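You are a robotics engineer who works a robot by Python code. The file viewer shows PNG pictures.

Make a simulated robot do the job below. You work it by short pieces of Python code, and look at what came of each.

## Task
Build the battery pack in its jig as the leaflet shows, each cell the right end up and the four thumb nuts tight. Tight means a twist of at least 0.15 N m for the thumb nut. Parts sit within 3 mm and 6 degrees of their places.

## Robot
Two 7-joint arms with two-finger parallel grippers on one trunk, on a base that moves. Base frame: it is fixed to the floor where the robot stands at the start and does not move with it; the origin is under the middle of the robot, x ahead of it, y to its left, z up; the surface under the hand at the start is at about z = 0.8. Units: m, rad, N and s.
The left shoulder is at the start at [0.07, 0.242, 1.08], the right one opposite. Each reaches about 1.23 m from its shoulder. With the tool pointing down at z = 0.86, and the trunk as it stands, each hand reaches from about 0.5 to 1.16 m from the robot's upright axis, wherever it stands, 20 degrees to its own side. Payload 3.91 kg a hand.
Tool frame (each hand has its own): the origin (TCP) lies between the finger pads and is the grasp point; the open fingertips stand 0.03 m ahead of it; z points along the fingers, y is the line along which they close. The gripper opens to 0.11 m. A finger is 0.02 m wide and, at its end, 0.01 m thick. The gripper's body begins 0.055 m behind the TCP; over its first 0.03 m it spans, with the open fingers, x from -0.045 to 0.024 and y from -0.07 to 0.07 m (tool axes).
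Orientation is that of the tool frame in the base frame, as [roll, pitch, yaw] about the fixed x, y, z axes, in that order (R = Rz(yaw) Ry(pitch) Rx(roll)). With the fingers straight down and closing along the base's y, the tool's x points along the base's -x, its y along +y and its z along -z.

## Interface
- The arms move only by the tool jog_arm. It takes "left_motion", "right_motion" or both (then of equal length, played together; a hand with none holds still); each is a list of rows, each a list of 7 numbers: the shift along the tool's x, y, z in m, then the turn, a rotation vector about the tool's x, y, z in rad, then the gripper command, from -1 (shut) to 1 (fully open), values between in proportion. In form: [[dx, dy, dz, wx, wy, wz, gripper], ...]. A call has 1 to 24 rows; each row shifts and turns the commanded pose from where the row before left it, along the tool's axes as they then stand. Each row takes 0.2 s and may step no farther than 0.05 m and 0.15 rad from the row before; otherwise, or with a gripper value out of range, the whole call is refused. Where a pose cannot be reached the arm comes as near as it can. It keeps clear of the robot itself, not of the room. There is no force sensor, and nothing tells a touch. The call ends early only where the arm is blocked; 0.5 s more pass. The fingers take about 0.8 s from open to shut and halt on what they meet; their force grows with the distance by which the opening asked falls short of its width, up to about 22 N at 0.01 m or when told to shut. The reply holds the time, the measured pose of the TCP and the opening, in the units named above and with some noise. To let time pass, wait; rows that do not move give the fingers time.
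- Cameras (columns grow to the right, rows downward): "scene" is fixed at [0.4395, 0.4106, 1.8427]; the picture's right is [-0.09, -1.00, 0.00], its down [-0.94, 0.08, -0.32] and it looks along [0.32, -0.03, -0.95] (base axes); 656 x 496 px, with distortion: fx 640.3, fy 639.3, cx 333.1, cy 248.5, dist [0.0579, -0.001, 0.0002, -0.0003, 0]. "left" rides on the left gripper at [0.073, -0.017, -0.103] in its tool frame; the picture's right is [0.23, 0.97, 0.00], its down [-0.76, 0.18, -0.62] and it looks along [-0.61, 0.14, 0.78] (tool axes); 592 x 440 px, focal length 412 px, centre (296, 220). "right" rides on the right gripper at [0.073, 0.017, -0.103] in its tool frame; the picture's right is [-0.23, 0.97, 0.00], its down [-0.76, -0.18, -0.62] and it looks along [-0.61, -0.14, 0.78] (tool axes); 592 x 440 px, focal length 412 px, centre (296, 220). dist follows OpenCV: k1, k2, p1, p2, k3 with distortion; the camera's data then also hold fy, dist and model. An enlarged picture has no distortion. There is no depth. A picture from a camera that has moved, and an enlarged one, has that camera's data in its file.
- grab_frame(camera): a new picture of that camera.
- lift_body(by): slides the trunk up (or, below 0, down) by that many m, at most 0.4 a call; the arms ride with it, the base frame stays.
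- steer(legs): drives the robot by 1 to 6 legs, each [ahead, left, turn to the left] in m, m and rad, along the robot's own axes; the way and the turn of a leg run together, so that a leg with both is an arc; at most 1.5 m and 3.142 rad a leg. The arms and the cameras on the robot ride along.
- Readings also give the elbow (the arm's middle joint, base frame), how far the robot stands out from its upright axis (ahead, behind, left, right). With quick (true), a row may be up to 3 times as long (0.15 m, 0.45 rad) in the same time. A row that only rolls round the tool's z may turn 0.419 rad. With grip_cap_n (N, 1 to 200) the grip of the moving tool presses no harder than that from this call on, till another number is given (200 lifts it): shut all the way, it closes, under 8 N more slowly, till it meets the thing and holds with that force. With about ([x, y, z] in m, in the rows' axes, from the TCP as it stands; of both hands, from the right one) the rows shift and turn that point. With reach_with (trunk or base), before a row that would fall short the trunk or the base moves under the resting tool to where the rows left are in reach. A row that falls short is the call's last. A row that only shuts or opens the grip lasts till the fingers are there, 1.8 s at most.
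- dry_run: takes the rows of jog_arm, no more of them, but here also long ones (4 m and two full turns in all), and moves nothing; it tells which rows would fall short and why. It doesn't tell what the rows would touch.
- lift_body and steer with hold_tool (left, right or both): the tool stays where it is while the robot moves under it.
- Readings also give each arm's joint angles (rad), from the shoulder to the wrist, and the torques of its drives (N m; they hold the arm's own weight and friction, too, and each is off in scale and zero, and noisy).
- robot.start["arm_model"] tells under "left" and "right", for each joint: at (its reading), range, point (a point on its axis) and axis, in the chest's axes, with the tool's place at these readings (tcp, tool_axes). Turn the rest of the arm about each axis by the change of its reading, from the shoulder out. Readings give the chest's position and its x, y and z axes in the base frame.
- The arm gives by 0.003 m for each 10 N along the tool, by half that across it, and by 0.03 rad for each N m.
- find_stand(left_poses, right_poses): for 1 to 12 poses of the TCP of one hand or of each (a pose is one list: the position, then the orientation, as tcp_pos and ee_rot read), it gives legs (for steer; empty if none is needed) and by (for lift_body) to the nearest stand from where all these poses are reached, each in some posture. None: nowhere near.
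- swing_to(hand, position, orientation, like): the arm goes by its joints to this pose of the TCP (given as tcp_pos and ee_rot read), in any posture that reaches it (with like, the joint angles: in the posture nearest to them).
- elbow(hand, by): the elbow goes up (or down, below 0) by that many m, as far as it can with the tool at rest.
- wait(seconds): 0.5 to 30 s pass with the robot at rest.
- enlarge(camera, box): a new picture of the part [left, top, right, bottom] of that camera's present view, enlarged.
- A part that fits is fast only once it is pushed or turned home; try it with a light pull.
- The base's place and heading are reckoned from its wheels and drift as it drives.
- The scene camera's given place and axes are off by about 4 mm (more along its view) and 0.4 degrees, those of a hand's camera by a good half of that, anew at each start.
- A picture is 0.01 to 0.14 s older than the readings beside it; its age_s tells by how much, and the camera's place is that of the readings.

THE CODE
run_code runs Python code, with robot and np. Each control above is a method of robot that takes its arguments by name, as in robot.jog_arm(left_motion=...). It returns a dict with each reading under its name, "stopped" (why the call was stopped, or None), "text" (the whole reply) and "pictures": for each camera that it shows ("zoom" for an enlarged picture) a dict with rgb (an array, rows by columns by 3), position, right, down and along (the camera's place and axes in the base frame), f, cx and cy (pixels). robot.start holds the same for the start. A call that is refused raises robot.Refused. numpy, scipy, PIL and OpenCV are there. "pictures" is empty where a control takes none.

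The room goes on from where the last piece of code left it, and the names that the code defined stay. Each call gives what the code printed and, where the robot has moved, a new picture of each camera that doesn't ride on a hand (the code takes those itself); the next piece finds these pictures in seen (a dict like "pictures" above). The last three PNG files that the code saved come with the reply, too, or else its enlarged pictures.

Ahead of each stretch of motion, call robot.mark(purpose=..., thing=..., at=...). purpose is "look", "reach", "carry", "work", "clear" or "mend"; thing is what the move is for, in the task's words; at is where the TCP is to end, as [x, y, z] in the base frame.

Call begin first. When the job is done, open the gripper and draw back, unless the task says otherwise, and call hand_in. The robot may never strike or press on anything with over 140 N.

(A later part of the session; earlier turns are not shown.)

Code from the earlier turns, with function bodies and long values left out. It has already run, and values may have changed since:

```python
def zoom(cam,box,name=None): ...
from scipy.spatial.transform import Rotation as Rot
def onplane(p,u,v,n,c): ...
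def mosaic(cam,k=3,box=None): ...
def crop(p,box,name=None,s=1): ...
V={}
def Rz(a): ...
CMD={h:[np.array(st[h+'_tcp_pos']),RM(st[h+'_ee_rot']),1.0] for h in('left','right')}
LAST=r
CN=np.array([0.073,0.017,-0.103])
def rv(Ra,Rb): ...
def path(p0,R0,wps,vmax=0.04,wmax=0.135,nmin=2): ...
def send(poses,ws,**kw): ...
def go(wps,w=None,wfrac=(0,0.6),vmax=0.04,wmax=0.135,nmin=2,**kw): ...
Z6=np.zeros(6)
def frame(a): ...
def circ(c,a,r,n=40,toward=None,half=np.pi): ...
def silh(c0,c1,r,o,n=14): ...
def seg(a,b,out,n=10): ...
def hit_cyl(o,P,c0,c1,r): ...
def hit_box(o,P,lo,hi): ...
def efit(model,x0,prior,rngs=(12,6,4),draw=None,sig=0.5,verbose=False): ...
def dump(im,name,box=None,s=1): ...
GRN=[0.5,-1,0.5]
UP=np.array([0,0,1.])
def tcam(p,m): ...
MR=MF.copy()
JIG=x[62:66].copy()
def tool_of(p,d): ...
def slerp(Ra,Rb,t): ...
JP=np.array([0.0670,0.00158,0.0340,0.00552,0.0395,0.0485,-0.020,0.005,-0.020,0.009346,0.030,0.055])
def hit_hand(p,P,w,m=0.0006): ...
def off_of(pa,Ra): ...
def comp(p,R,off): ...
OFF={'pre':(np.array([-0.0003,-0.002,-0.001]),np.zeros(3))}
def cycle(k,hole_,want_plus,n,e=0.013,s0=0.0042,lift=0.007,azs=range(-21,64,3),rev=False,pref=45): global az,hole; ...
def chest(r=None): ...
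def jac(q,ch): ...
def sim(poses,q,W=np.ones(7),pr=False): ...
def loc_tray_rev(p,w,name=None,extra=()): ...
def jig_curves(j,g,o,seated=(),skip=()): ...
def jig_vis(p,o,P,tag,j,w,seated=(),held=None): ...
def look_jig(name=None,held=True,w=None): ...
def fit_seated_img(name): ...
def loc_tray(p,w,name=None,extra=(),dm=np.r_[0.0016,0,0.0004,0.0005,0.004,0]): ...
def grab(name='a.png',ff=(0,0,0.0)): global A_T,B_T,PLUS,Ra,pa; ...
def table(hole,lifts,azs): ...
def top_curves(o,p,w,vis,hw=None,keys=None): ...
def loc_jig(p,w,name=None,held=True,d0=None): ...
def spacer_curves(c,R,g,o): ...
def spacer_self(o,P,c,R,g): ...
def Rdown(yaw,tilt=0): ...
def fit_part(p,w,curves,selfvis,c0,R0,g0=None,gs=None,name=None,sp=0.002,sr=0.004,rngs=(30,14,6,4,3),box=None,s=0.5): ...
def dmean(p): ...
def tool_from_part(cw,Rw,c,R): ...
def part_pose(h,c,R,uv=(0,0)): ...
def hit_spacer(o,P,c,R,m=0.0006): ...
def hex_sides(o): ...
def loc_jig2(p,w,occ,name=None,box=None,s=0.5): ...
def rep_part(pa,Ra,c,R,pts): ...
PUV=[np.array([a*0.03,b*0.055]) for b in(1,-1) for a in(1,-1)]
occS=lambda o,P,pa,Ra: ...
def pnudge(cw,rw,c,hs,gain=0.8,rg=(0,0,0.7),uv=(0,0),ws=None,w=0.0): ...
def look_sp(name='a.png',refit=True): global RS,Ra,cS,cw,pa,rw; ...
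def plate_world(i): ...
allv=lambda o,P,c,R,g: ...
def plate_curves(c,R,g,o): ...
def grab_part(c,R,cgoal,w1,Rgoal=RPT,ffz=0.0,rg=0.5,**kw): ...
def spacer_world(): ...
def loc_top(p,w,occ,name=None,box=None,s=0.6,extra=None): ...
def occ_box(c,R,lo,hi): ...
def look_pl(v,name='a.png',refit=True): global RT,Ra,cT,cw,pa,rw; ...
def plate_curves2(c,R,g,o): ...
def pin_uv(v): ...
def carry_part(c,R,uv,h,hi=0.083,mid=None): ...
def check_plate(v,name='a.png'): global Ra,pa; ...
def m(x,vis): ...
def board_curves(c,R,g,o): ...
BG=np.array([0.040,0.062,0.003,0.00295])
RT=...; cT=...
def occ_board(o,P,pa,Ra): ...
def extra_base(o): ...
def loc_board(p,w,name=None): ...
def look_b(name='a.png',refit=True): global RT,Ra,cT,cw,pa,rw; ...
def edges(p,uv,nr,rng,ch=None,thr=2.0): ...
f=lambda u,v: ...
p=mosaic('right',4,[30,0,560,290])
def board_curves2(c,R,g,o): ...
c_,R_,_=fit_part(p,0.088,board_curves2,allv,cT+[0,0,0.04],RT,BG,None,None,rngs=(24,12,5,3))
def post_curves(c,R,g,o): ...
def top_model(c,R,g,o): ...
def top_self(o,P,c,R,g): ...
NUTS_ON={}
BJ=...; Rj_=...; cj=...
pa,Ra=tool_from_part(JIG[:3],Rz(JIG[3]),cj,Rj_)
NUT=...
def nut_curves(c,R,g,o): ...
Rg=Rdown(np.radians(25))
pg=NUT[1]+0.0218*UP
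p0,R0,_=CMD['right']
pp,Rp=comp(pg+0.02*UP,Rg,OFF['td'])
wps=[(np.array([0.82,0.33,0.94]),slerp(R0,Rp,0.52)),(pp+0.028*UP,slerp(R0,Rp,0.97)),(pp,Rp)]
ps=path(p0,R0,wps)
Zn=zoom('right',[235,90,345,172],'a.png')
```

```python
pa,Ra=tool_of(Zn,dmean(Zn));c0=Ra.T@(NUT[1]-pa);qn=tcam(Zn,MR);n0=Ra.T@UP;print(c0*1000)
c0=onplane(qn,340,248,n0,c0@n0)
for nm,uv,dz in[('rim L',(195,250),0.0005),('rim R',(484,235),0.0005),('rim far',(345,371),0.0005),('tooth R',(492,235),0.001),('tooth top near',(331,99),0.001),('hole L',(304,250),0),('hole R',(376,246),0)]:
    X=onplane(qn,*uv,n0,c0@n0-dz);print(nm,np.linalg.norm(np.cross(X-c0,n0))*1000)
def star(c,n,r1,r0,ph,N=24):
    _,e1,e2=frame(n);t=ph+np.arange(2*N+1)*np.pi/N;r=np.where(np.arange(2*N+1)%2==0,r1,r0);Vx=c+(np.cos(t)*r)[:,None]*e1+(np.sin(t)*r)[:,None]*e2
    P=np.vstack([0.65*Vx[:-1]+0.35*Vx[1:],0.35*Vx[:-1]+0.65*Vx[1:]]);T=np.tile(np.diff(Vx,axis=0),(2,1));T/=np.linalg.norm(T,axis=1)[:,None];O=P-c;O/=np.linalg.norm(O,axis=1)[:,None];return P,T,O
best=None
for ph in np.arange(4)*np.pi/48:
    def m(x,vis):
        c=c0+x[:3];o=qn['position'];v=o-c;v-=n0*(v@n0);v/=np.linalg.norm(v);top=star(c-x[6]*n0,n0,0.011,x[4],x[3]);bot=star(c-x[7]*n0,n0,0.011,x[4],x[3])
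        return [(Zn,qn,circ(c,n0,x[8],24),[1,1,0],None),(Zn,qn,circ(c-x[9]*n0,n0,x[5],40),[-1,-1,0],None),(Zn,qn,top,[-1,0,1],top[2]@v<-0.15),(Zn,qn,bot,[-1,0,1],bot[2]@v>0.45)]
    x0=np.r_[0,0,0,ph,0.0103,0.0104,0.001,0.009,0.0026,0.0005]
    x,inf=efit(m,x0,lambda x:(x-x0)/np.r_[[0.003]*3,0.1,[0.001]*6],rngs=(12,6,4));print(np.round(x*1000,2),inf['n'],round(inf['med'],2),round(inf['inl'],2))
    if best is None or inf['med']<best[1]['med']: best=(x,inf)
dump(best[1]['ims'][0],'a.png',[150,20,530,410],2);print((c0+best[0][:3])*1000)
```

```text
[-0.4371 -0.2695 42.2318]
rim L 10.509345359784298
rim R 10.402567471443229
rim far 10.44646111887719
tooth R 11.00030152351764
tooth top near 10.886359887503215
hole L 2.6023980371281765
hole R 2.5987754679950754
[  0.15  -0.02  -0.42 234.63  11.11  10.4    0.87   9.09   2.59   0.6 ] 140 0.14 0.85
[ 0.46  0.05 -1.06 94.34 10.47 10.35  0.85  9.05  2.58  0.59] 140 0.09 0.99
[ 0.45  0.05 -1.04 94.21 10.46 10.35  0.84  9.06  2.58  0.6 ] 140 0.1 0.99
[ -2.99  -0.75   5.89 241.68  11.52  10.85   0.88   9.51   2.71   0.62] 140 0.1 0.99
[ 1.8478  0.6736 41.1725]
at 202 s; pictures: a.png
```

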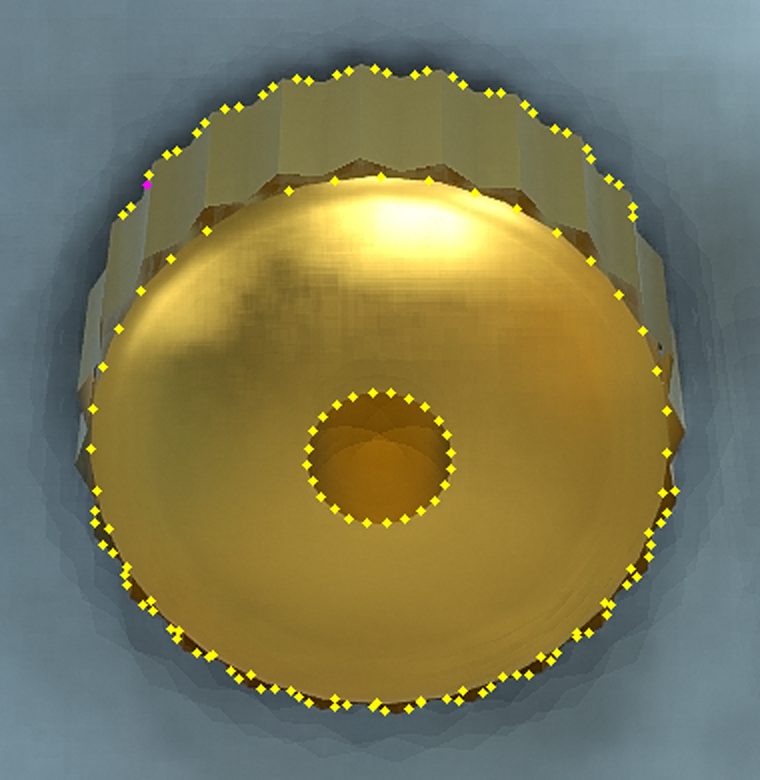

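```python
NG=dict(rim=0.01040,hole=0.00259,hr=0.0006)
def fit_nut(c0,n0,name=None,box=(235,100,355,200),rngs=(30,14,6,4),sp=0.003,hole=True,p=None):
    p=zoom('right',list(box)) if p is None else p;q=tcam(p,MR);pos,Rt=tool_of(p,Z6);w=LAST['right_grip_width']
    def m(x,vis):
        c=c0+x;cur=[(circ(c-NG['hr']*n0,n0,NG['rim'],60),[-1,-1,0])]+([(circ(c,n0,NG['hole'],24),[1,1,0])] if hole else [])
        return [(p,q,cu,ch,~hit_hand(p,cu[0]@Rt.T+pos,max(w,0.0215),0.0003) if vis else None) for cu,ch in cur]
    x,inf=efit(m,np.zeros(3),lambda x:x/sp,rngs=rngs);print('nut top (tool)',np.round((c0+x)*1000,2),'n',inf['n'],'med %.2f inl %.2f'%(inf['med'],inf['inl']))
    if name: dump(inf['ims'][0],name)
    fit_nut.p=p;fit_nut.inf=inf
    return c0+x
NZ=np.array([0,0,-1.])
def grab_nut(cN):
    p0,R0,w0=CMD['right'];pt=p0+R0@(cN-np.array([0,0,0.022]));poses=path(p0,R0,[(pt,R0)],nmin=3)+[(pt,R0)]*2
    return send(poses,[w0]*(len(poses)-1)+[0.0])
cN=fit_nut(c0+best[0][:3],n0,p=Zn,rngs=(8,4))
r=grab_nut(cN);cN=fit_nut(np.array([0,0,0.022]),NZ,'a.png')
```

```text
nut top (tool) [ 1.55  0.6  41.77] n 84 med 0.14 inl 1.00
t 203.3 cmd [0.8915 0.2253 0.8407] | cam-cmd [-0.04 -2.25 -0.09] [-0.  -4.2 -1.1] | tcp-cmd [-0.  -0.5  2.3] [-1.  -2.6  0.3] w 19.8
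   q [1.442, 0.37, -1.628, 1.358, -1.676, 1.435, -2.583] tau [50.57, -3.16, 18.5, 1.82, 0.28, -0.24, -0.01] elb [0.5798, -0.1712, 1.1057] chest z 1.1758
nut top (tool) [ 0.09  0.07 21.56] n 72 med 0.15 inl 0.90
at 203 s; pictures: scene, a.png
```

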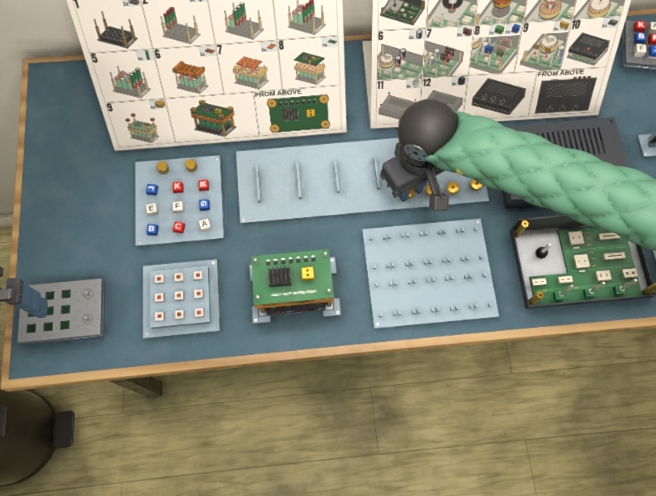

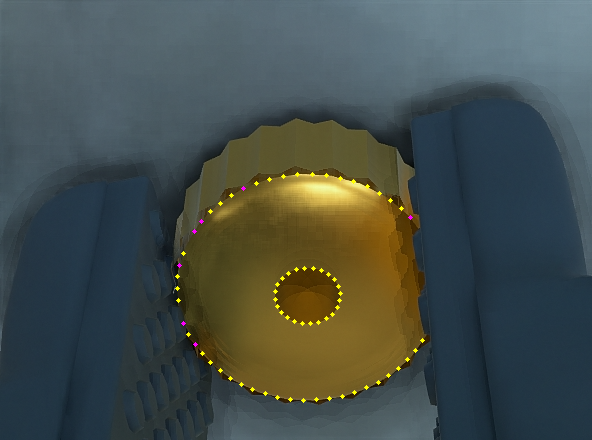

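```python
NH=0.013
def post_w(i,h): return JIG[:3]+Rz(JIG[3])@np.r_[PUV[i],h]
def yaw_for(i,q7,h=0.08):
    p0,R0,_=CMD['right'];pt=post_w(i,h+0.022);y=np.radians(50)
    for _ in range(3):
        q=sim(path(p0,R0,[(pt,Rdown(y))]),LAST['right_joint angles'])[-1][0];y+=(q[6]-q7)
    return y
def carry_nut(i,thing):
    y=yaw_for(i,-2.88);p0,R0,_=CMD['right'];Rt=Rdown(y);pt,Rt=comp(post_w(i,0.0715+NH)-Rt@cN,Rt,OFF['td'])
    top=pt+0.016*UP;d=top-p0;d[2]=0;L=np.linalg.norm(d);d/=L;pm=p0+d*L*0.35;pm[2]=top[2]
    ps=path(p0,R0,[(p0+0.025*UP,R0),(pm,slerp(R0,Rt,0.45)),(top-0.008*d,Rt),(pt,Rt)],vmax=0.04);print('yaw',np.degrees(y),[np.round((p+R@cN-NH*UP)*1000).astype(int).tolist() for p,R in ps])
    robot.mark(purpose='carry',thing=thing,at=[float(v) for v in post_w(i,0.066+NH+0.0216)])
    return send(ps,[0.0]*len(ps))
def look_top(i,name='a.png',nut=None,refit=False):
    """pose of the jig in the tool frame; nut: top centre (tool) of a nut that hides things"""
    global pa,Ra,cj,Rj_
    p=mosaic('right',4,[0,0,592,290]);look_top.p=p;w=LAST['right_grip_width'];pa,Ra=tool_of(p,dmean(p));c0=Ra.T@(JIG[:3]-pa);R0=Ra.T@Rz(JIG[3])
    def sv(o,P,c,R,g):
        v=top_self(o,P,c,R,g)
        if nut is not None: v&=~hit_cyl(o,P,nut-0.0005*NZ*-1,nut-0.0095*NZ,0.0118)&~hit_cyl(o,P,nut,nut-0.0135*NZ,0.0068)
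        return v
    # keep the tilt near the readings: turn about the post, not the jig's centre
    cpost=c0+R0@np.r_[PUV[i],0.06];off=np.r_[PUV[i],0.06]
    cur=lambda c,R,g,o:top_model(c-R@off,R,g,o);sv2=lambda o,P,c,R,g:sv(o,P,c-R@off,R,g)
    c,Rj_,_=fit_part(p,w,cur,sv2,cpost,R0,BJ,None,name,sp=0.002,sr=0.0015,rngs=(30,16,8,4,3),s=0.5);cj=c-Rj_@off
    pa,Ra=tool_from_part(JIG[:3],Rz(JIG[3]),cj,Rj_)
def rep_nut(i,cN):
    X=Rj_.T@(cN-cj);n=Rj_.T@NZ;b=X-n*NH;e=b[:2]-PUV[i]
    print('nut: top h %.2f'%(X[2]*1000),'foot off',np.round(e*1000,2),'lean',np.round(n[:2]*1000,1),'| offset',np.round(off_of(pa,Ra)[0]*1000,2),np.round(off_of(pa,Ra)[1]*1000,1));return e,X[2]
ip=3;r=carry_nut(ip,'first thumb nut');cN=fit_nut(cN,NZ,'b.png',rngs=(10,5,3));look_top(ip,nut=cN);e,h=rep_nut(ip,cN)
```

```text
yaw 68.30862354676397 [[891, 225, 821], [887, 229, 853], [870, 244, 884], [847, 263, 907], [820, 286, 916], [790, 311, 916], [761, 336, 916], [732, 361, 916], [708, 382, 914], [704, 385, 900]]
t 205.8 cmd [0.7038 0.3853 0.9346] | cam-cmd [-0.   -2.01  0.81] [ 2.4 -2.4 -6.7] | tcp-cmd [-0.7 -0.8  0.5] [ 3.7 -5.3 -5.6] w 19.7
   q [1.527, 0.255, -1.607, 1.714, -1.63, 1.522, -2.871] tau [45.27, -3.45, 20.35, 2.8, 0.24, -0.43, -0.17] elb [0.5975, -0.111, 1.1547] chest z 1.177
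nut top (tool) [ 0.1  -0.01 21.56] n 66 med 0.19 inl 0.94
part d [ 0.5  -0.45 -0.11 -0.15 -1.29  0.45] n 65 med 0.28 inl 0.91
nut: top h 84.40 foot off [-0.36  0.52] lean [2.1 1.6] | offset [-0.57 -1.39  0.69] [-1.6  1.  -5.8]
at 206 s; pictures: scene, b.png, a.png
```

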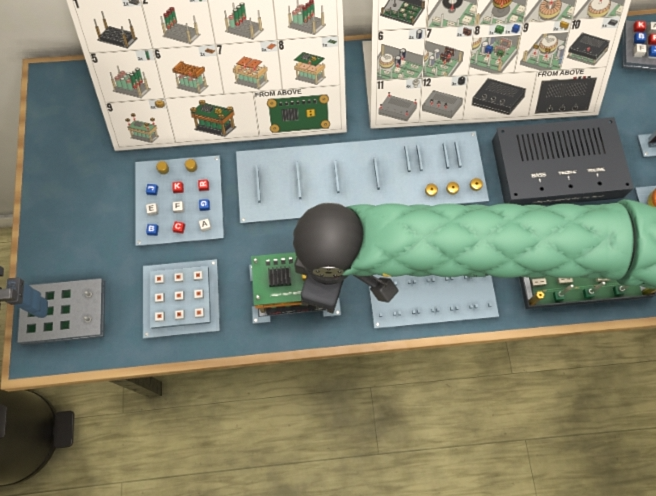

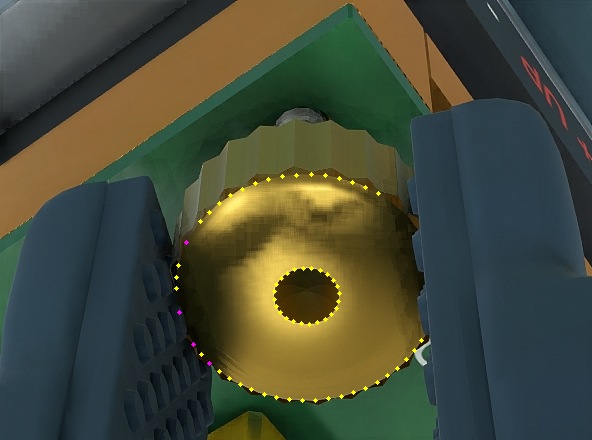

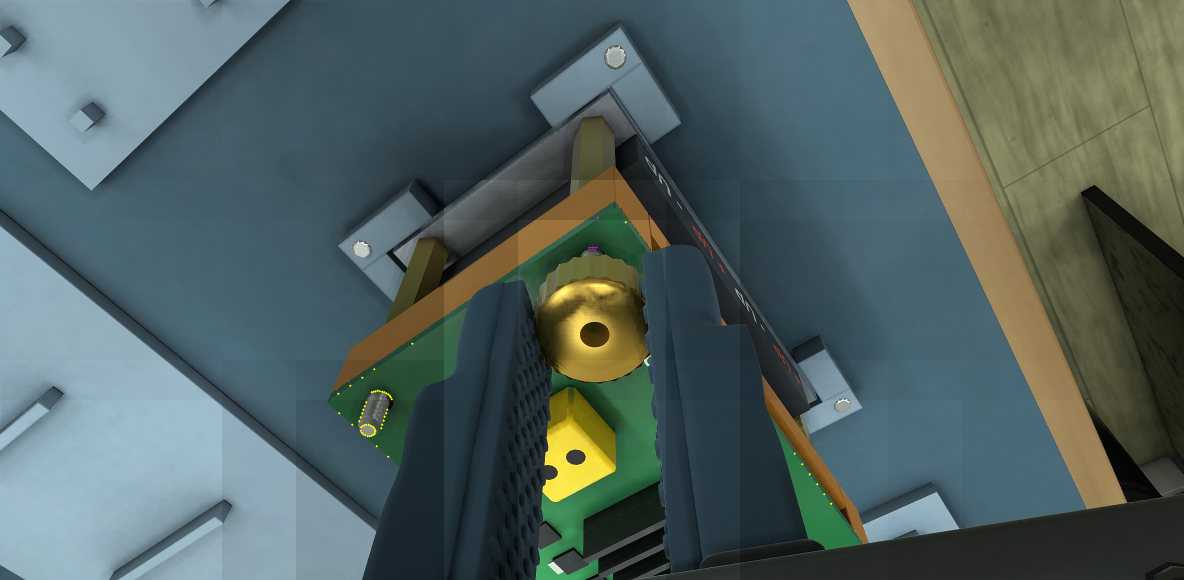

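```python
def top_model(c,R,g,o):
    out=post_curves(c,R,[0.00245],o);cb=c+R@np.array([g[0],g[1],0.053]);Rb=R@Rz(g[2]);n=R[:,2];W=lambda u,v,h:cb+Rb@np.array([u,v,h]);WJ=lambda u,v,h:c+R@np.array([u,v,h]);ol=OL[0]
    for a in(1,-1):
        h=0 if ol[0]*a>0.042 else 0.003;out.append((seg(W(a*0.04,-0.061,h),W(a*0.04,0.061,h),Rb@[a,0,-0.5],50),GRN))
        h=0 if ol[1]*a>0.064 else 0.003;out.append((seg(W(-0.039,a*0.062,h),W(0.039,a*0.062,h),Rb@[0,a,-0.5],34),GRN))
    for u in PUV:
        hc=cb+Rb@np.r_[u,0.003];out.append((circ(hc,n,BG[3],12,R@ol+c-hc,1.0),[-0.5,1,-0.5]))
        vs=[np.array([np.sin(t),np.cos(t),0])*JP[3] for t in np.arange(6)*np.pi/3];w=np.cross(UP,np.r_[u,0]-ol);w/=np.linalg.norm(w)
        for sg in(1,-1):
            v=max(vs,key=lambda v:sg*v@w)+np.r_[u,0];out.append((seg(WJ(v[0],v[1],-0.018),WJ(v[0],v[1],0.032),R@(sg*w),16),[-1,-0.6,1.6]))
    for a in(1,-1):
        if ol[1]*a>0.062: out.append((seg(WJ(-0.038,a*0.0615,-0.02),WJ(0.038,a*0.0615,-0.02),R@[0,a,0],20),[-1,-1,-1]))
    return out
_ts=top_self
def top_self(o,P,c,R,g):
    ol=R.T@(o-c);Q=(P-c)@R;v=_ts(o,P,c,R,g);low=Q[:,2]<0.04
    hid=hit_box(ol,Q,[-0.0412,-0.0632,0.033],[0.0412,0.0632,0.057])|hit_box(ol,Q,[-0.04,-0.049,-0.02],[0.04,0.049,0.0005])|hit_box(ol,Q,[-0.034,-0.046,0],[0.034,0.046,0.04])
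    for u in PUV: hid|=hit_cyl(ol,Q,np.r_[u,-0.02],np.r_[u,0.034],0.006)&(Q[:,2]<-0.0195)
    return v&~(low&hid)
OL=[None]
def look_top(i,name='a.png',nut=None,p=None):
    global pa,Ra,cj,Rj_,BJ
    if p is None: p=mosaic('right',4,[60,0,530,290])
    look_top.p=p;w=LAST['right_grip_width'];pa,Ra=tool_of(p,dmean(p));c0=Ra.T@(JIG[:3]-pa);R0=Ra.T@Rz(JIG[3]);OL[0]=R0.T@(CN-c0)
    def sv(o,P,c,R,g):
        v=top_self(o,P,c,R,g)
        if nut is not None: v&=~hit_cyl(o,P,nut+0.001*NZ,nut-0.010*NZ,0.012)&~hit_cyl(o,P,nut,nut-0.0135*NZ,0.0068)
        return v
    off=np.r_[PUV[i],0.06];cpost=c0+R0@off
    cur=lambda c,R,g,o:top_model(c-R@off,R,g,o);sv2=lambda o,P,c,R,g:sv(o,P,c-R@off,R,g)
    c,Rj_,g=fit_part(p,w,cur,sv2,cpost,R0,BJ,[0.0001,0.0001,0.001],name,sp=0.002,sr=0.001,rngs=(30,16,8,4,3),s=0.5);cj=c-Rj_@off;look_top.g=g
    pa,Ra=tool_from_part(JIG[:3],Rz(JIG[3]),cj,Rj_)
look_top(ip,nut=cN);e,h=rep_nut(ip,cN)
```

```text
part d [ 0.75 -0.21 -0.65 -2.86  0.56  1.42] n 148 med 0.12 inl 1.00
 geom [ 0.07  0.4  -1.28]
nut: top h 83.86 foot off [-0.08  0.66] lean [-1.1  0.9] | offset [-0.4  -1.28  0.15] [-0.9 -2.2 -4.8]
at 206 s; pictures: a.png
```

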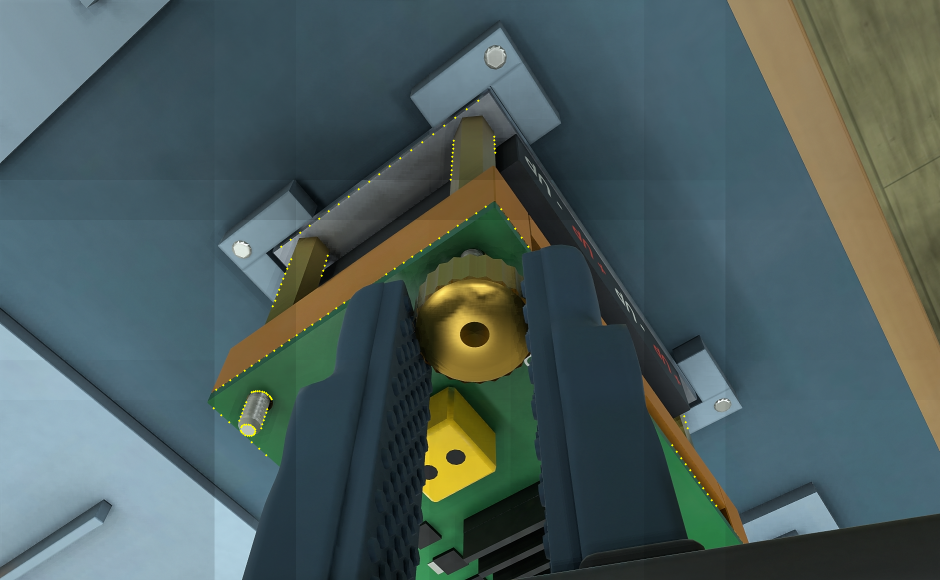

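```python
def nnudge(e,h,hs,gain=0.7,ws=None,**kw):
    pc,Rc_,w=CMD['right'];d=-gain*(Rz(JIG[3])@np.r_[e,0])
    return send([(pc+d+(x-h)*UP,Rc_) for x in hs],ws if ws is not None else [w]*len(hs),**kw)
def look_nut(i,name='a.png',name2=None,c0=None):
    global cN,e,h
    cN=fit_nut(cN if c0 is None else c0,NZ,name2,rngs=(24,12,6,4) if c0 is not None else (12,6,3));look_top(i,name,nut=cN);e,h=rep_nut(i,cN)
r=nnudge(e,h,[0.0820,0.0800,0.0785]);look_nut(ip)
```

```text
t 206.6 cmd [0.7038 0.3848 0.9292] | cam-cmd [-0.11 -0.91 -1.03] [ 1.5 -3.9 -3.5] | tcp-cmd [-0.3 -0.9  0.8] [ 1.8 -4.5 -5.6] w 19.7
   q [1.524, 0.253, -1.611, 1.712, -1.634, 1.52, -2.873] tau [45.9, -3.46, 20.85, 3.0, 0.22, -0.14, -0.05] elb [0.5972, -0.1112, 1.1528] chest z 1.177
nut top (tool) [ 0.09 -0.01 21.57] n 65 med 0.17 inl 0.95
part d [-0.26  0.92  2.11 -0.69 -0.41 -0.98] n 143 med 0.12 inl 0.99
 geom [ 0.05  0.4  -0.94]
nut: top h 79.42 foot off [ 0.63 -0.09] lean [-0.2  2. ] | offset [ 0.28 -1.53  1.08] [-1.9 -1.2 -4. ]
at 207 s; pictures: scene, a.png
```

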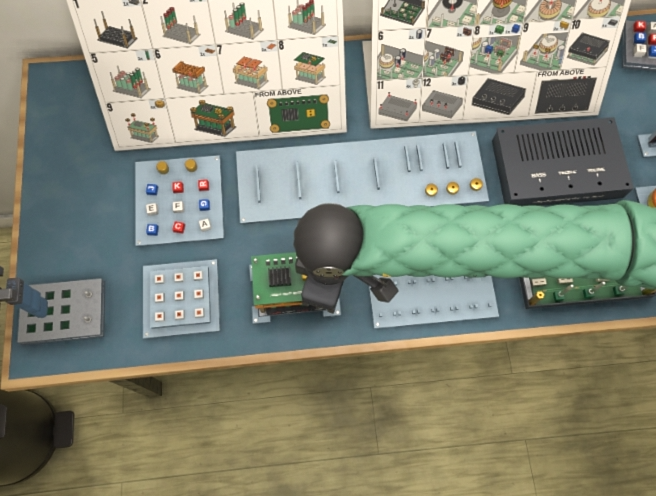

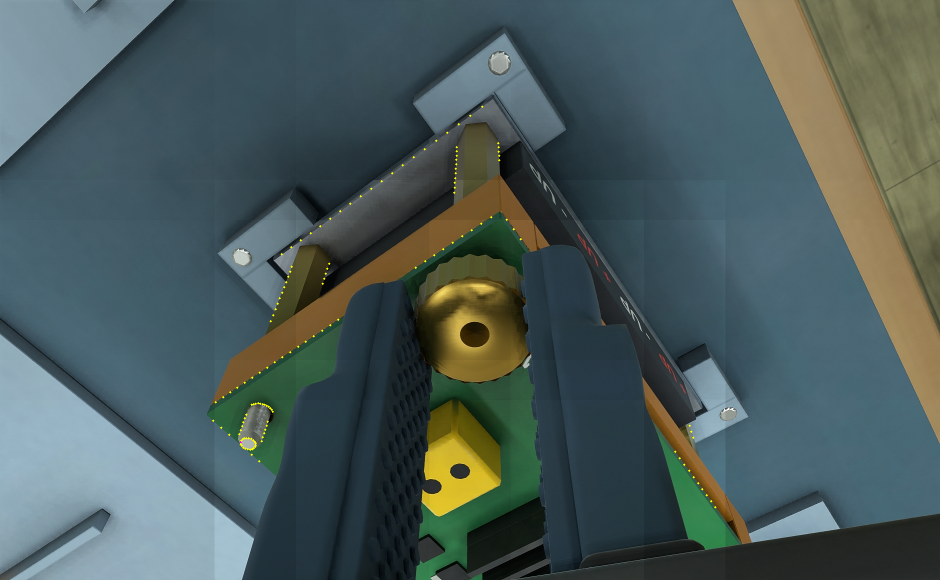

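```python
r=nnudge(e,h,[0.0788,0.0776],gain=0.7);look_nut(ip,None)
```

```text
t 207.2 cmd [0.7034 0.3849 0.9274] | cam-cmd [-0.74 -2.65  0.35] [ 1.4 -3.2 -5.1] | tcp-cmd [-1.2 -1.4  0.8] [ 1.8 -4.5 -5.6] w 19.7
   q [1.522, 0.253, -1.613, 1.71, -1.637, 1.518, -2.873] tau [45.24, -3.56, 20.14, 2.79, 0.47, -0.68, -0.06] elb [0.5999, -0.1119, 1.1498] chest z 1.177
nut top (tool) [ 0.1  -0.01 21.55] n 66 med 0.18 inl 0.92
part d [ 2.01  0.96  0.62 -1.63 -0.11  0.29] n 144 med 0.12 inl 0.99
 geom [ 0.05  0.4  -1.02]
nut: top h 77.49 foot off [0.4  0.31] lean [-0.5  2.1] | offset [ 0.49 -1.17  0.96] [-2.1 -1.5 -4.3]
at 207 s; pictures: scene, 1786_zoom.png, 1787_zoom.png, 1788_zoom.png
```

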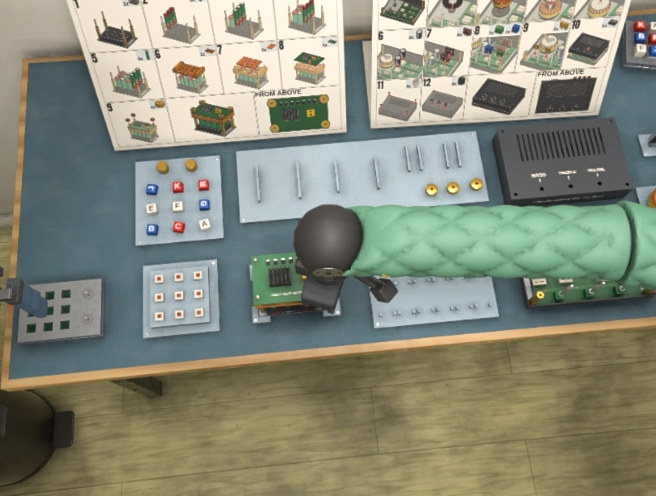

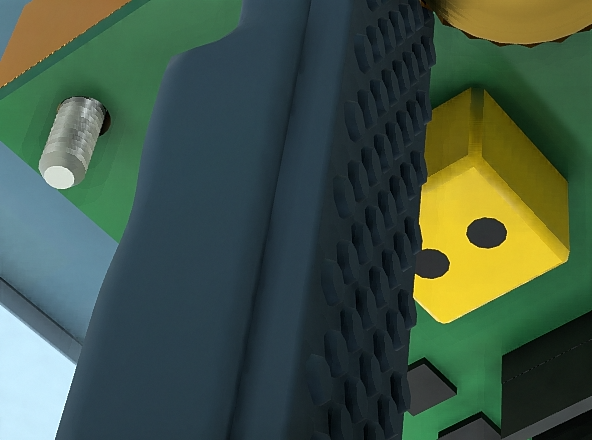

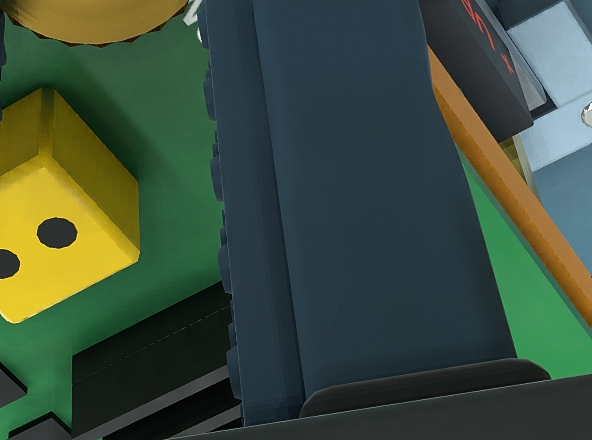

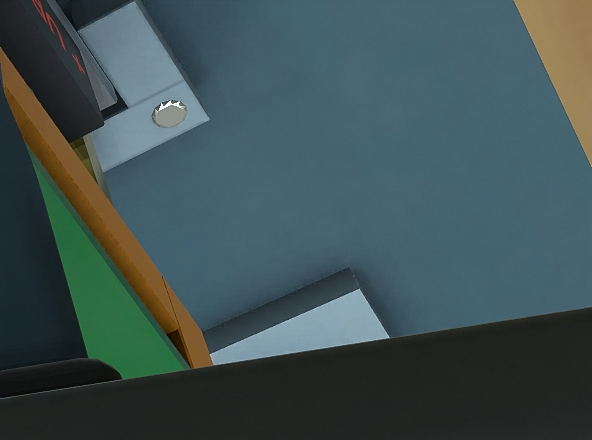

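```python
r=nnudge(e,h,[0.0762,0.0748],gain=0.6);look_nut(ip,None,'a.png')
```

```text
t 207.9 cmd [0.7032 0.3847 0.9247] | cam-cmd [ 0.67 -1.18 -0.23] [ 1.9 -5.2 -4.6] | tcp-cmd [ 0.1 -0.9 -0.2] [ 1.8 -4.5 -5.6] w 19.7
   q [1.518, 0.255, -1.614, 1.712, -1.639, 1.515, -2.873] tau [45.27, -3.27, 21.51, 3.23, 0.22, -0.35, -0.16] elb [0.6001, -0.1125, 1.15] chest z 1.177
nut top (tool) [ 0.09 -0.01 21.57] n 66 med 0.20 inl 0.92
part d [-0.58  0.49  1.27 -0.15 -0.79  0.04] n 133 med 0.10 inl 1.00
 geom [ 0.04  0.39 -0.92]
nut: top h 74.85 foot off [ 0.25 -0.62] lean [-0.9  1.7] | offset [ 0.56 -1.94  1.03] [-1.6 -1.9 -4.1]
at 208 s; pictures: scene, a.png
```

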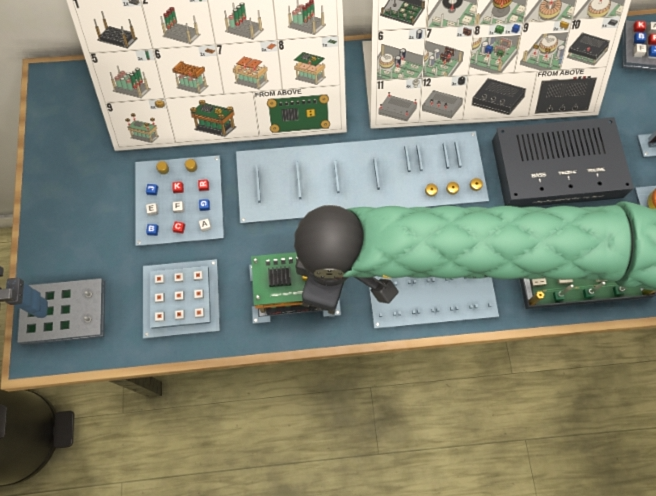

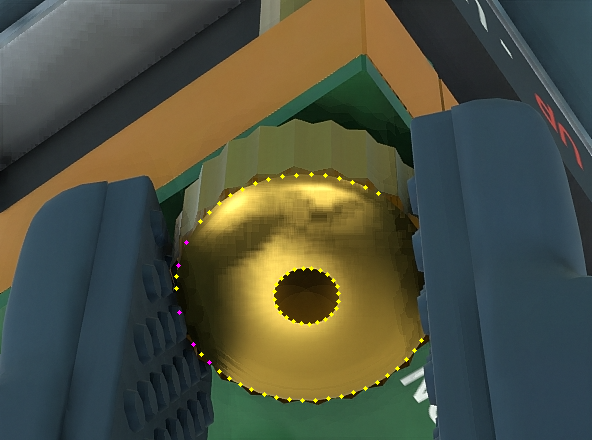

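```python
r=nnudge(e,h,[0.0735,0.0722],gain=0.4);look_nut(ip,None,'a.png')
```

```text
t 208.5 cmd [0.7031 0.3849 0.9221] | cam-cmd [ 0.61 -2.74  0.8 ] [-0.4 -3.5 -6.4] | tcp-cmd [-0.5 -0.5  2.1] [ 1.8 -4.5 -5.6] w 19.8
   q [1.517, 0.255, -1.616, 1.712, -1.642, 1.513, -2.873] tau [41.74, -3.1, 18.44, 2.96, 0.19, -0.41, 0.13] elb [0.5978, -0.1142, 1.1472] chest z 1.177
nut top (tool) [-0.21 -0.05 22.03] n 64 med 0.17 inl 0.94
part d [ 1.4  -0.04 -0.36 -1.03  1.56  1.57] n 130 med 0.13 inl 1.00
 geom [ 0.1   0.44 -1.16]
nut: top h 71.14 foot off [0.44 0.28] lean [-0.9  2.1] | offset [ 0.7  -1.53  0.43] [-2.1 -1.9 -4.4]
at 209 s; pictures: scene, a.png
```

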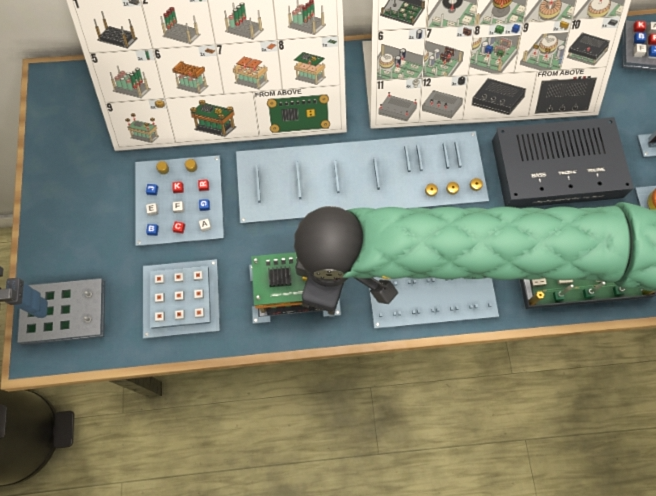

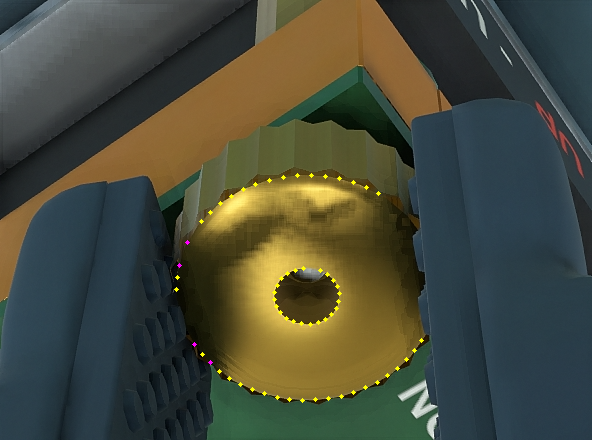

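```python
def roll_poses(p,R,ang,step=0.40):
    n=int(np.ceil(abs(ang)/step+0.6));sp=np.ones(n)
    if n>=4: sp[0]=sp[-1]=0.7
    t=np.cumsum(sp)/sp.sum()*ang;return [(p,R@Rz(a)) for a in t]
def rows_from(p0,R0,poses):
    rows=[]
    for p,R,g in poses:
        v=np.r_[R0.T@(p-p0),Rot.from_matrix(R0.T@R).as_rotvec()];v[abs(v)<1e-9]=0
        rows.append([float(x) for x in v]+[float(g)]);p0,R0=p,R
    return rows
p0,R0,_=CMD['right'];p1=p0-0.0008*UP-0.5*Rz(JIG[3])@np.r_[e,0]
ps=[(p1,R0)]+roll_poses(p1,R0,2.8);o=sim(ps,LAST['right_joint angles']);print(o[-1])
robot.mark(purpose='work',thing='first thumb nut',at=[float(v) for v in p1])
r=send(ps,[0.0]*len(ps));look_nut(ip,'a.png','b.png')
```

```text
(array([ 1.4589,  0.2536, -1.5492,  1.7058, -1.6781,  1.578 , -0.0872]), array([ 0.5991, -0.1112,  1.1193]), array([0.697 , 0.3797, 1.1188]))
t 210.7 cmd [0.7028 0.3848 0.9213] | cam-cmd [ 1.61 -0.68  0.68] [-1.6  1.2 -0.1] | tcp-cmd [-0.3 -1.7  0.5] [-1.9  0.7  0.2] w 19.7
   q [1.459, 0.253, -1.548, 1.707, -1.686, 1.578, -0.086] tau [44.6, -4.27, 18.95, 3.32, 0.09, -0.53, -0.22] elb [0.5942, -0.1122, 1.1186] chest z 1.1762
nut top (tool) [-0.21 -0.05 21.99] n 66 med 0.17 inl 0.89
part d [ 0.65  0.84  0.48 -1.31  0.26  4.3 ] n 94 med 0.42 inl 0.76
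 geom [ 0.2   0.41 -4.02]
nut: top h 71.24 foot off [-0.24  0.61] lean [ 5.4 -1.3] | offset [ 0.64 -0.8   1.28] [1.2 4.5 4.7]
at 211 s; pictures: scene, b.png, a.png
```

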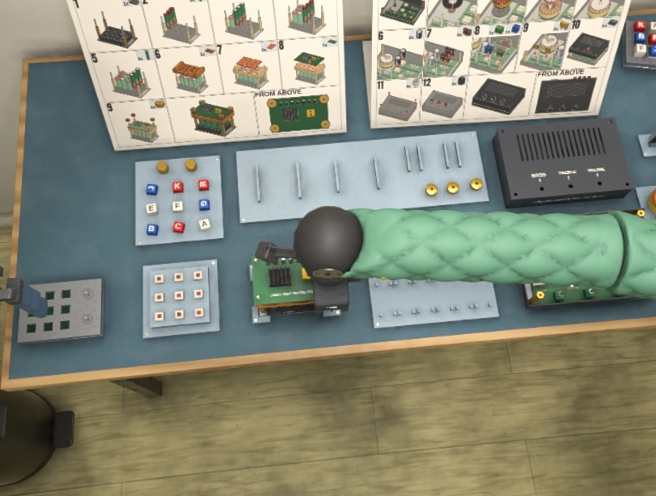

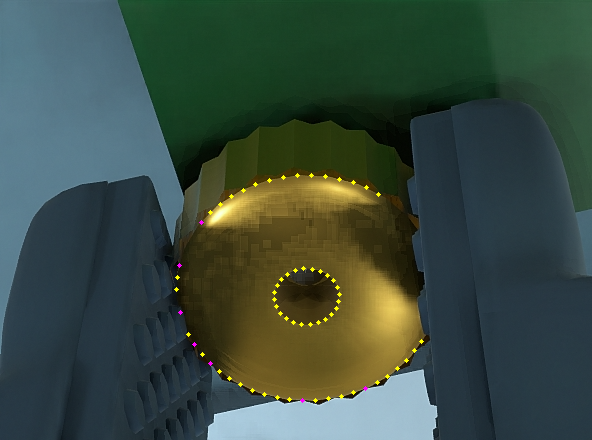

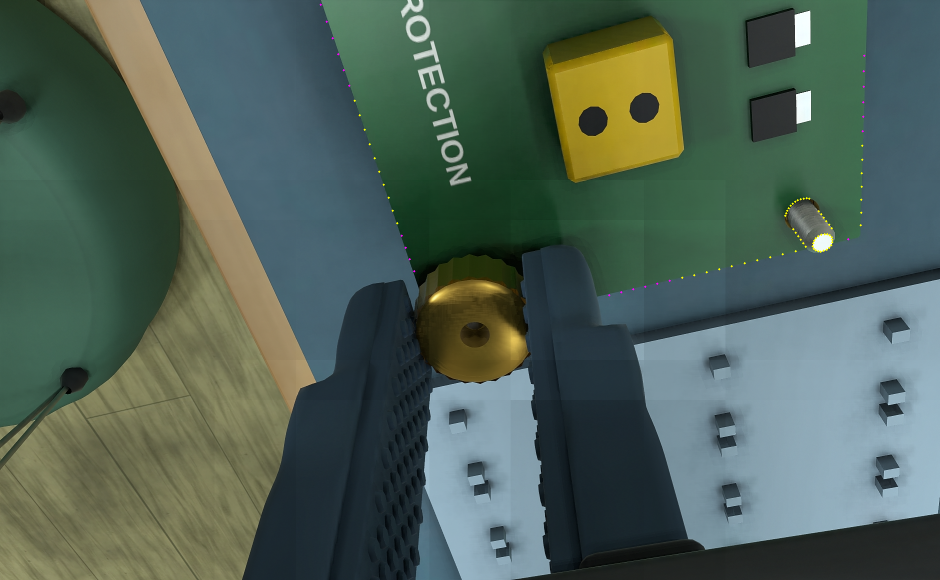

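```python
print(CMD['right'], OFF)
print(LAST.keys())
zoom('right',(200,60,400,210),'z0.png')
```

```text
[array([0.7028, 0.3848, 0.9213]), array([[ 0.036 ,  0.9994, -0.001 ],
       [ 0.9994, -0.036 , -0.    ],
       [-0.    , -0.001 , -1.    ]]), 0.0] {'pre': (array([ 0.0026, -0.0014,  0.0003]), array([ 0.0054, -0.002 , -0.0016])), 'hov': (array([ 0.0001, -0.0013, -0.0022]), array([0.012 , 0.0237, 0.0014])), 'td': (array([-0.0002, -0.002 ,  0.0008]), array([ 0.   , -0.001, -0.001]))}
dict_keys(['stopped', 'text', 'time_s', 'left_tcp_pos', 'left_ee_rot', 'left_grip_width', 'left_joint angles', 'left_joint torques', 'left_elbow', 'right_tcp_pos', 'right_ee_rot', 'right_grip_width', 'right_joint angles', 'right_joint torques', 'right_elbow', "right joints allow a turn about the tool's z of", 'trunk travel left (down, up)', 'robot x, y, heading', 'stands out', 'chest position', 'chest axes', 'pictures'])
at 211 s; pictures: z0.png
```

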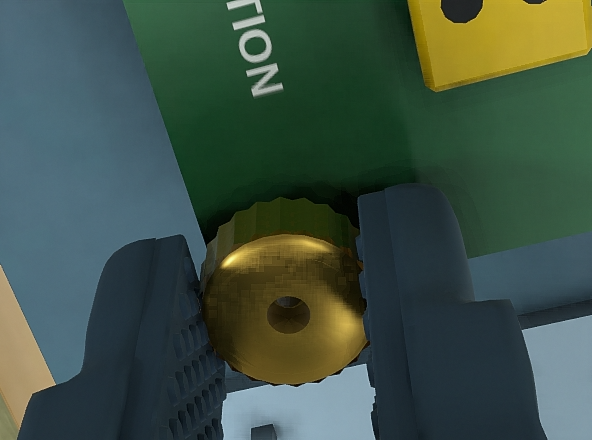

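```python
robot.mark(purpose='work',thing='first thumb nut',at=[0.7028,0.3828,0.921])
p0,R0,_=CMD['right']
ang=2.85-LAST['right_joint angles'][6]
ps=roll_poses(p0,R0,ang)
n=len(ps)
ps=[(p-0.0005*UP*(k+1)/n,R) for k,(p,R) in enumerate(ps)]
r=send(ps,[0.0]*n)
cN=fit_nut(cN,NZ,None,hole=False,rngs=(12,6,3));look_top(3,'a.png',nut=cN);e,h=rep_nut(3,cN)
zoom('right',(200,60,400,210),'z0.png')
```

```text
t 212.7 cmd [0.7028 0.3848 0.9208] | cam-cmd [ 0.95 -2.02  0.64] [-2.4 -0.7 -2.4] | tcp-cmd [-0.3 -2.1  0.6] [-4.2 -0.1 -2.8] w 19.7
   q [1.34, 0.243, -1.41, 1.707, -1.787, 1.7, 2.834] tau [42.0, -5.44, 16.76, 6.46, 0.44, -0.72, 0.01] elb [0.5891, -0.1075, 1.063] chest z 1.1763
nut top (tool) [ 0.05  0.01 21.57] n 44 med 0.23 inl 0.89
part d [ 1.12  0.22  0.19 -1.97 -2.07  9.1 ] n 164 med 0.15 inl 0.96
 geom [ 0.31  0.55 -5.38]
nut: top h 70.77 foot off [0.1  0.35] lean [-0.5  7.1] | offset [ 0.72 -0.92  0.9 ] [-7.1 -1.5  7.2]
at 213 s; pictures: scene, a.png, z0.png
```

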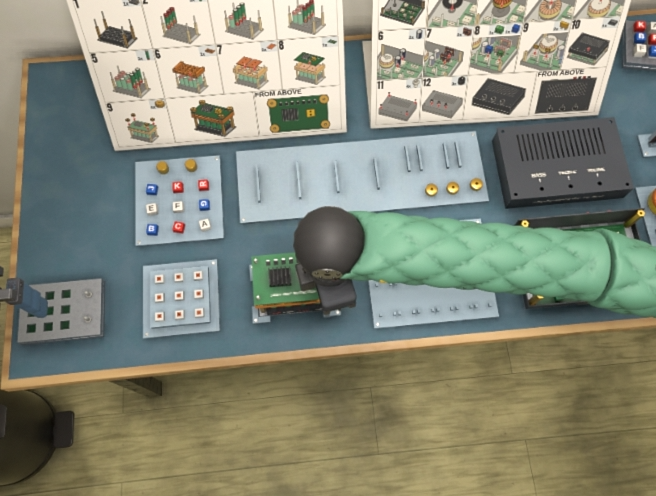

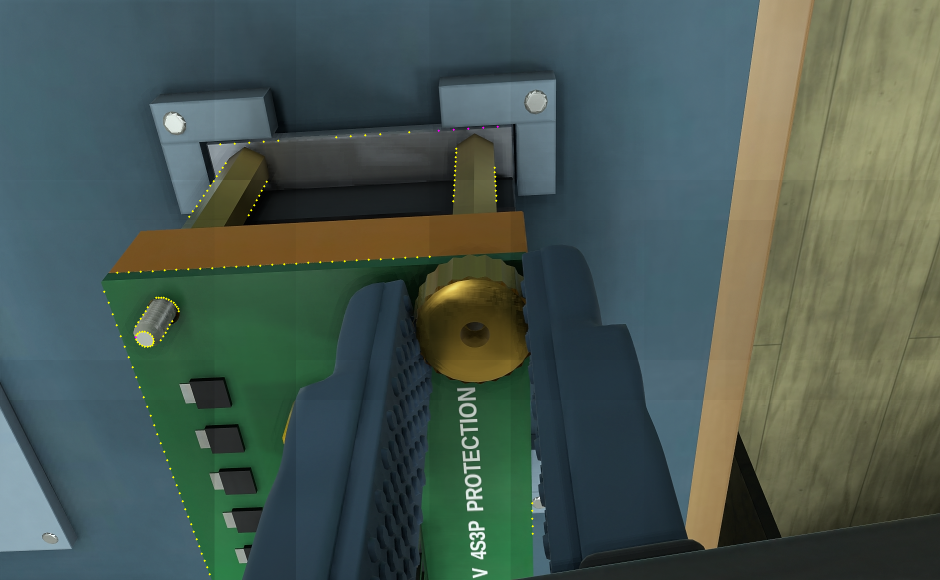

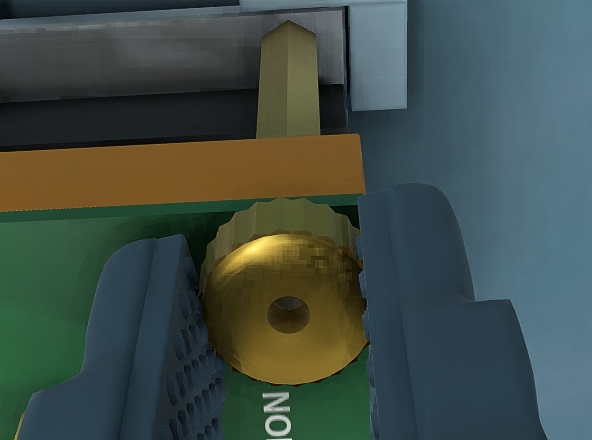

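```python
def rewind(wopen=0.026,dz=0.0,q_to=-2.88,lift=0.0):
    p0,R0,_=CMD['right'];ang=q_to-LAST['right_joint angles'][6]
    ps=roll_poses(p0,R0,ang);n=len(ps)
    ps=[(p+dz*UP*(k+1)/n,R) for k,(p,R) in enumerate(ps)]
    return send([(p0,R0)]+ps+[ps[-1]],[wopen]*(n+1)+[0.0])
def stroke(dz=0.0008,q_to=2.88):
    p0,R0,_=CMD['right'];ang=q_to-LAST['right_joint angles'][6]
    ps=roll_poses(p0,R0,ang);n=len(ps)
    ps=[(p-dz*UP*(k+1)/n,R) for k,(p,R) in enumerate(ps)]
    return send(ps,[0.0]*n)
r=rewind()
cN=fit_nut(cN,NZ,None,hole=False,rngs=(12,6,3));look_top(3,'a.png',nut=cN);e,h=rep_nut(3,cN)
zoom('right',(200,60,400,210),'z0.png')
```

```text
t 217.3 cmd [0.7028 0.3848 0.9208] | cam-cmd [-0.02 -1.47 -0.77] [-0.4  0.5 -1.9] | tcp-cmd [ 0.2 -1.4  1. ] [-2.9 -0.2 -0.6] w 21.0
   q [1.517, 0.253, -1.618, 1.709, -1.639, 1.515, -2.855] tau [43.58, -2.85, 19.39, 1.97, 0.2, -0.4, 0.19] elb [0.5984, -0.1143, 1.1489] chest z 1.1762
nut top (tool) [ 0.06  0.02 20.62] n 42 med 0.27 inl 0.76
part d [ 0.69  1.21  0.7  -2.31 -1.34  0.23] n 129 med 0.14 inl 0.98
 geom [ 0.06  0.41 -0.93]
nut: top h 70.73 foot off [0.18 0.05] lean [3.1 5.3] | offset [ 0.96 -1.3  -0.09] [-5.4  2.1 -1.2]
at 217 s; pictures: scene, a.png, z0.png
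```

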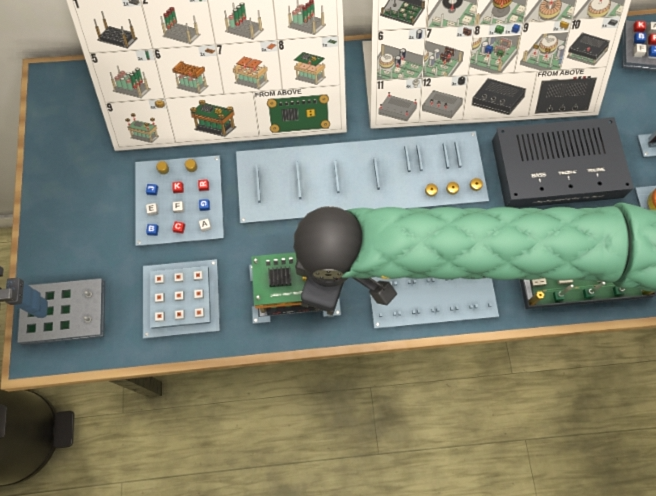

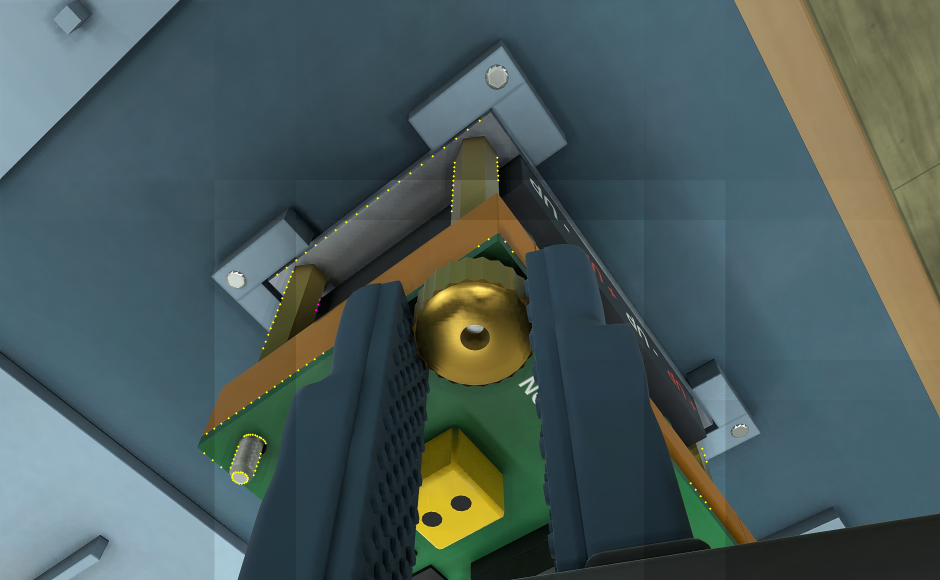

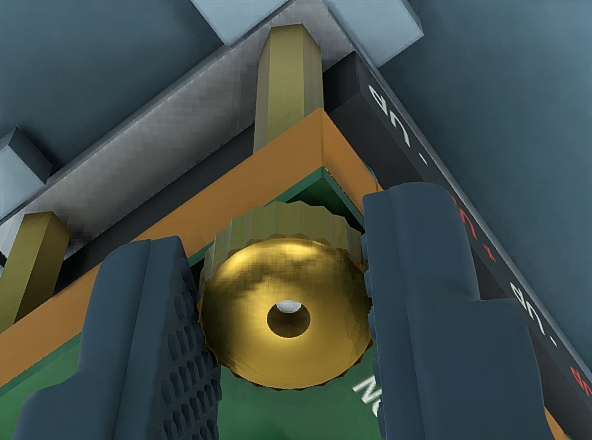

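```python
r=stroke(0.0007)
cN=fit_nut(cN,NZ,None,hole=False,rngs=(12,6,3));look_top(3,'a.png',nut=cN);e,h=rep_nut(3,cN)
zoom('right',(200,60,400,210),'z0.png')
```

```text
t 220.8 cmd [0.7028 0.3848 0.9201] | cam-cmd [-0.78 -1.79  0.49] [ 2.1 -2.7 -5. ] | tcp-cmd [-1.2 -0.6 -0.4] [ 1.7 -5.4 -5.8] w 19.8
   q [1.353, 0.244, -1.421, 1.712, -1.778, 1.688, 2.862] tau [47.49, -4.78, 20.72, 4.9, 0.14, -0.9, -0.03] elb [0.5881, -0.1105, 1.0655] chest z 1.1732
nut top (tool) [-0.09  0.01 20.37] n 42 med 0.28 inl 0.86
part d [ 0.4   1.88 -0.9  -2.33 -6.36  9.16] n 154 med 0.21 inl 0.90
 geom [ 0.3   0.53 -5.88]
nut: top h 70.02 foot off [0.18 0.39] lean [-3.3  6.9] | offset [ 0.73 -1.04 -0.35] [-6.9 -4.4  4.7]
at 221 s; pictures: scene, a.png, z0.png
```

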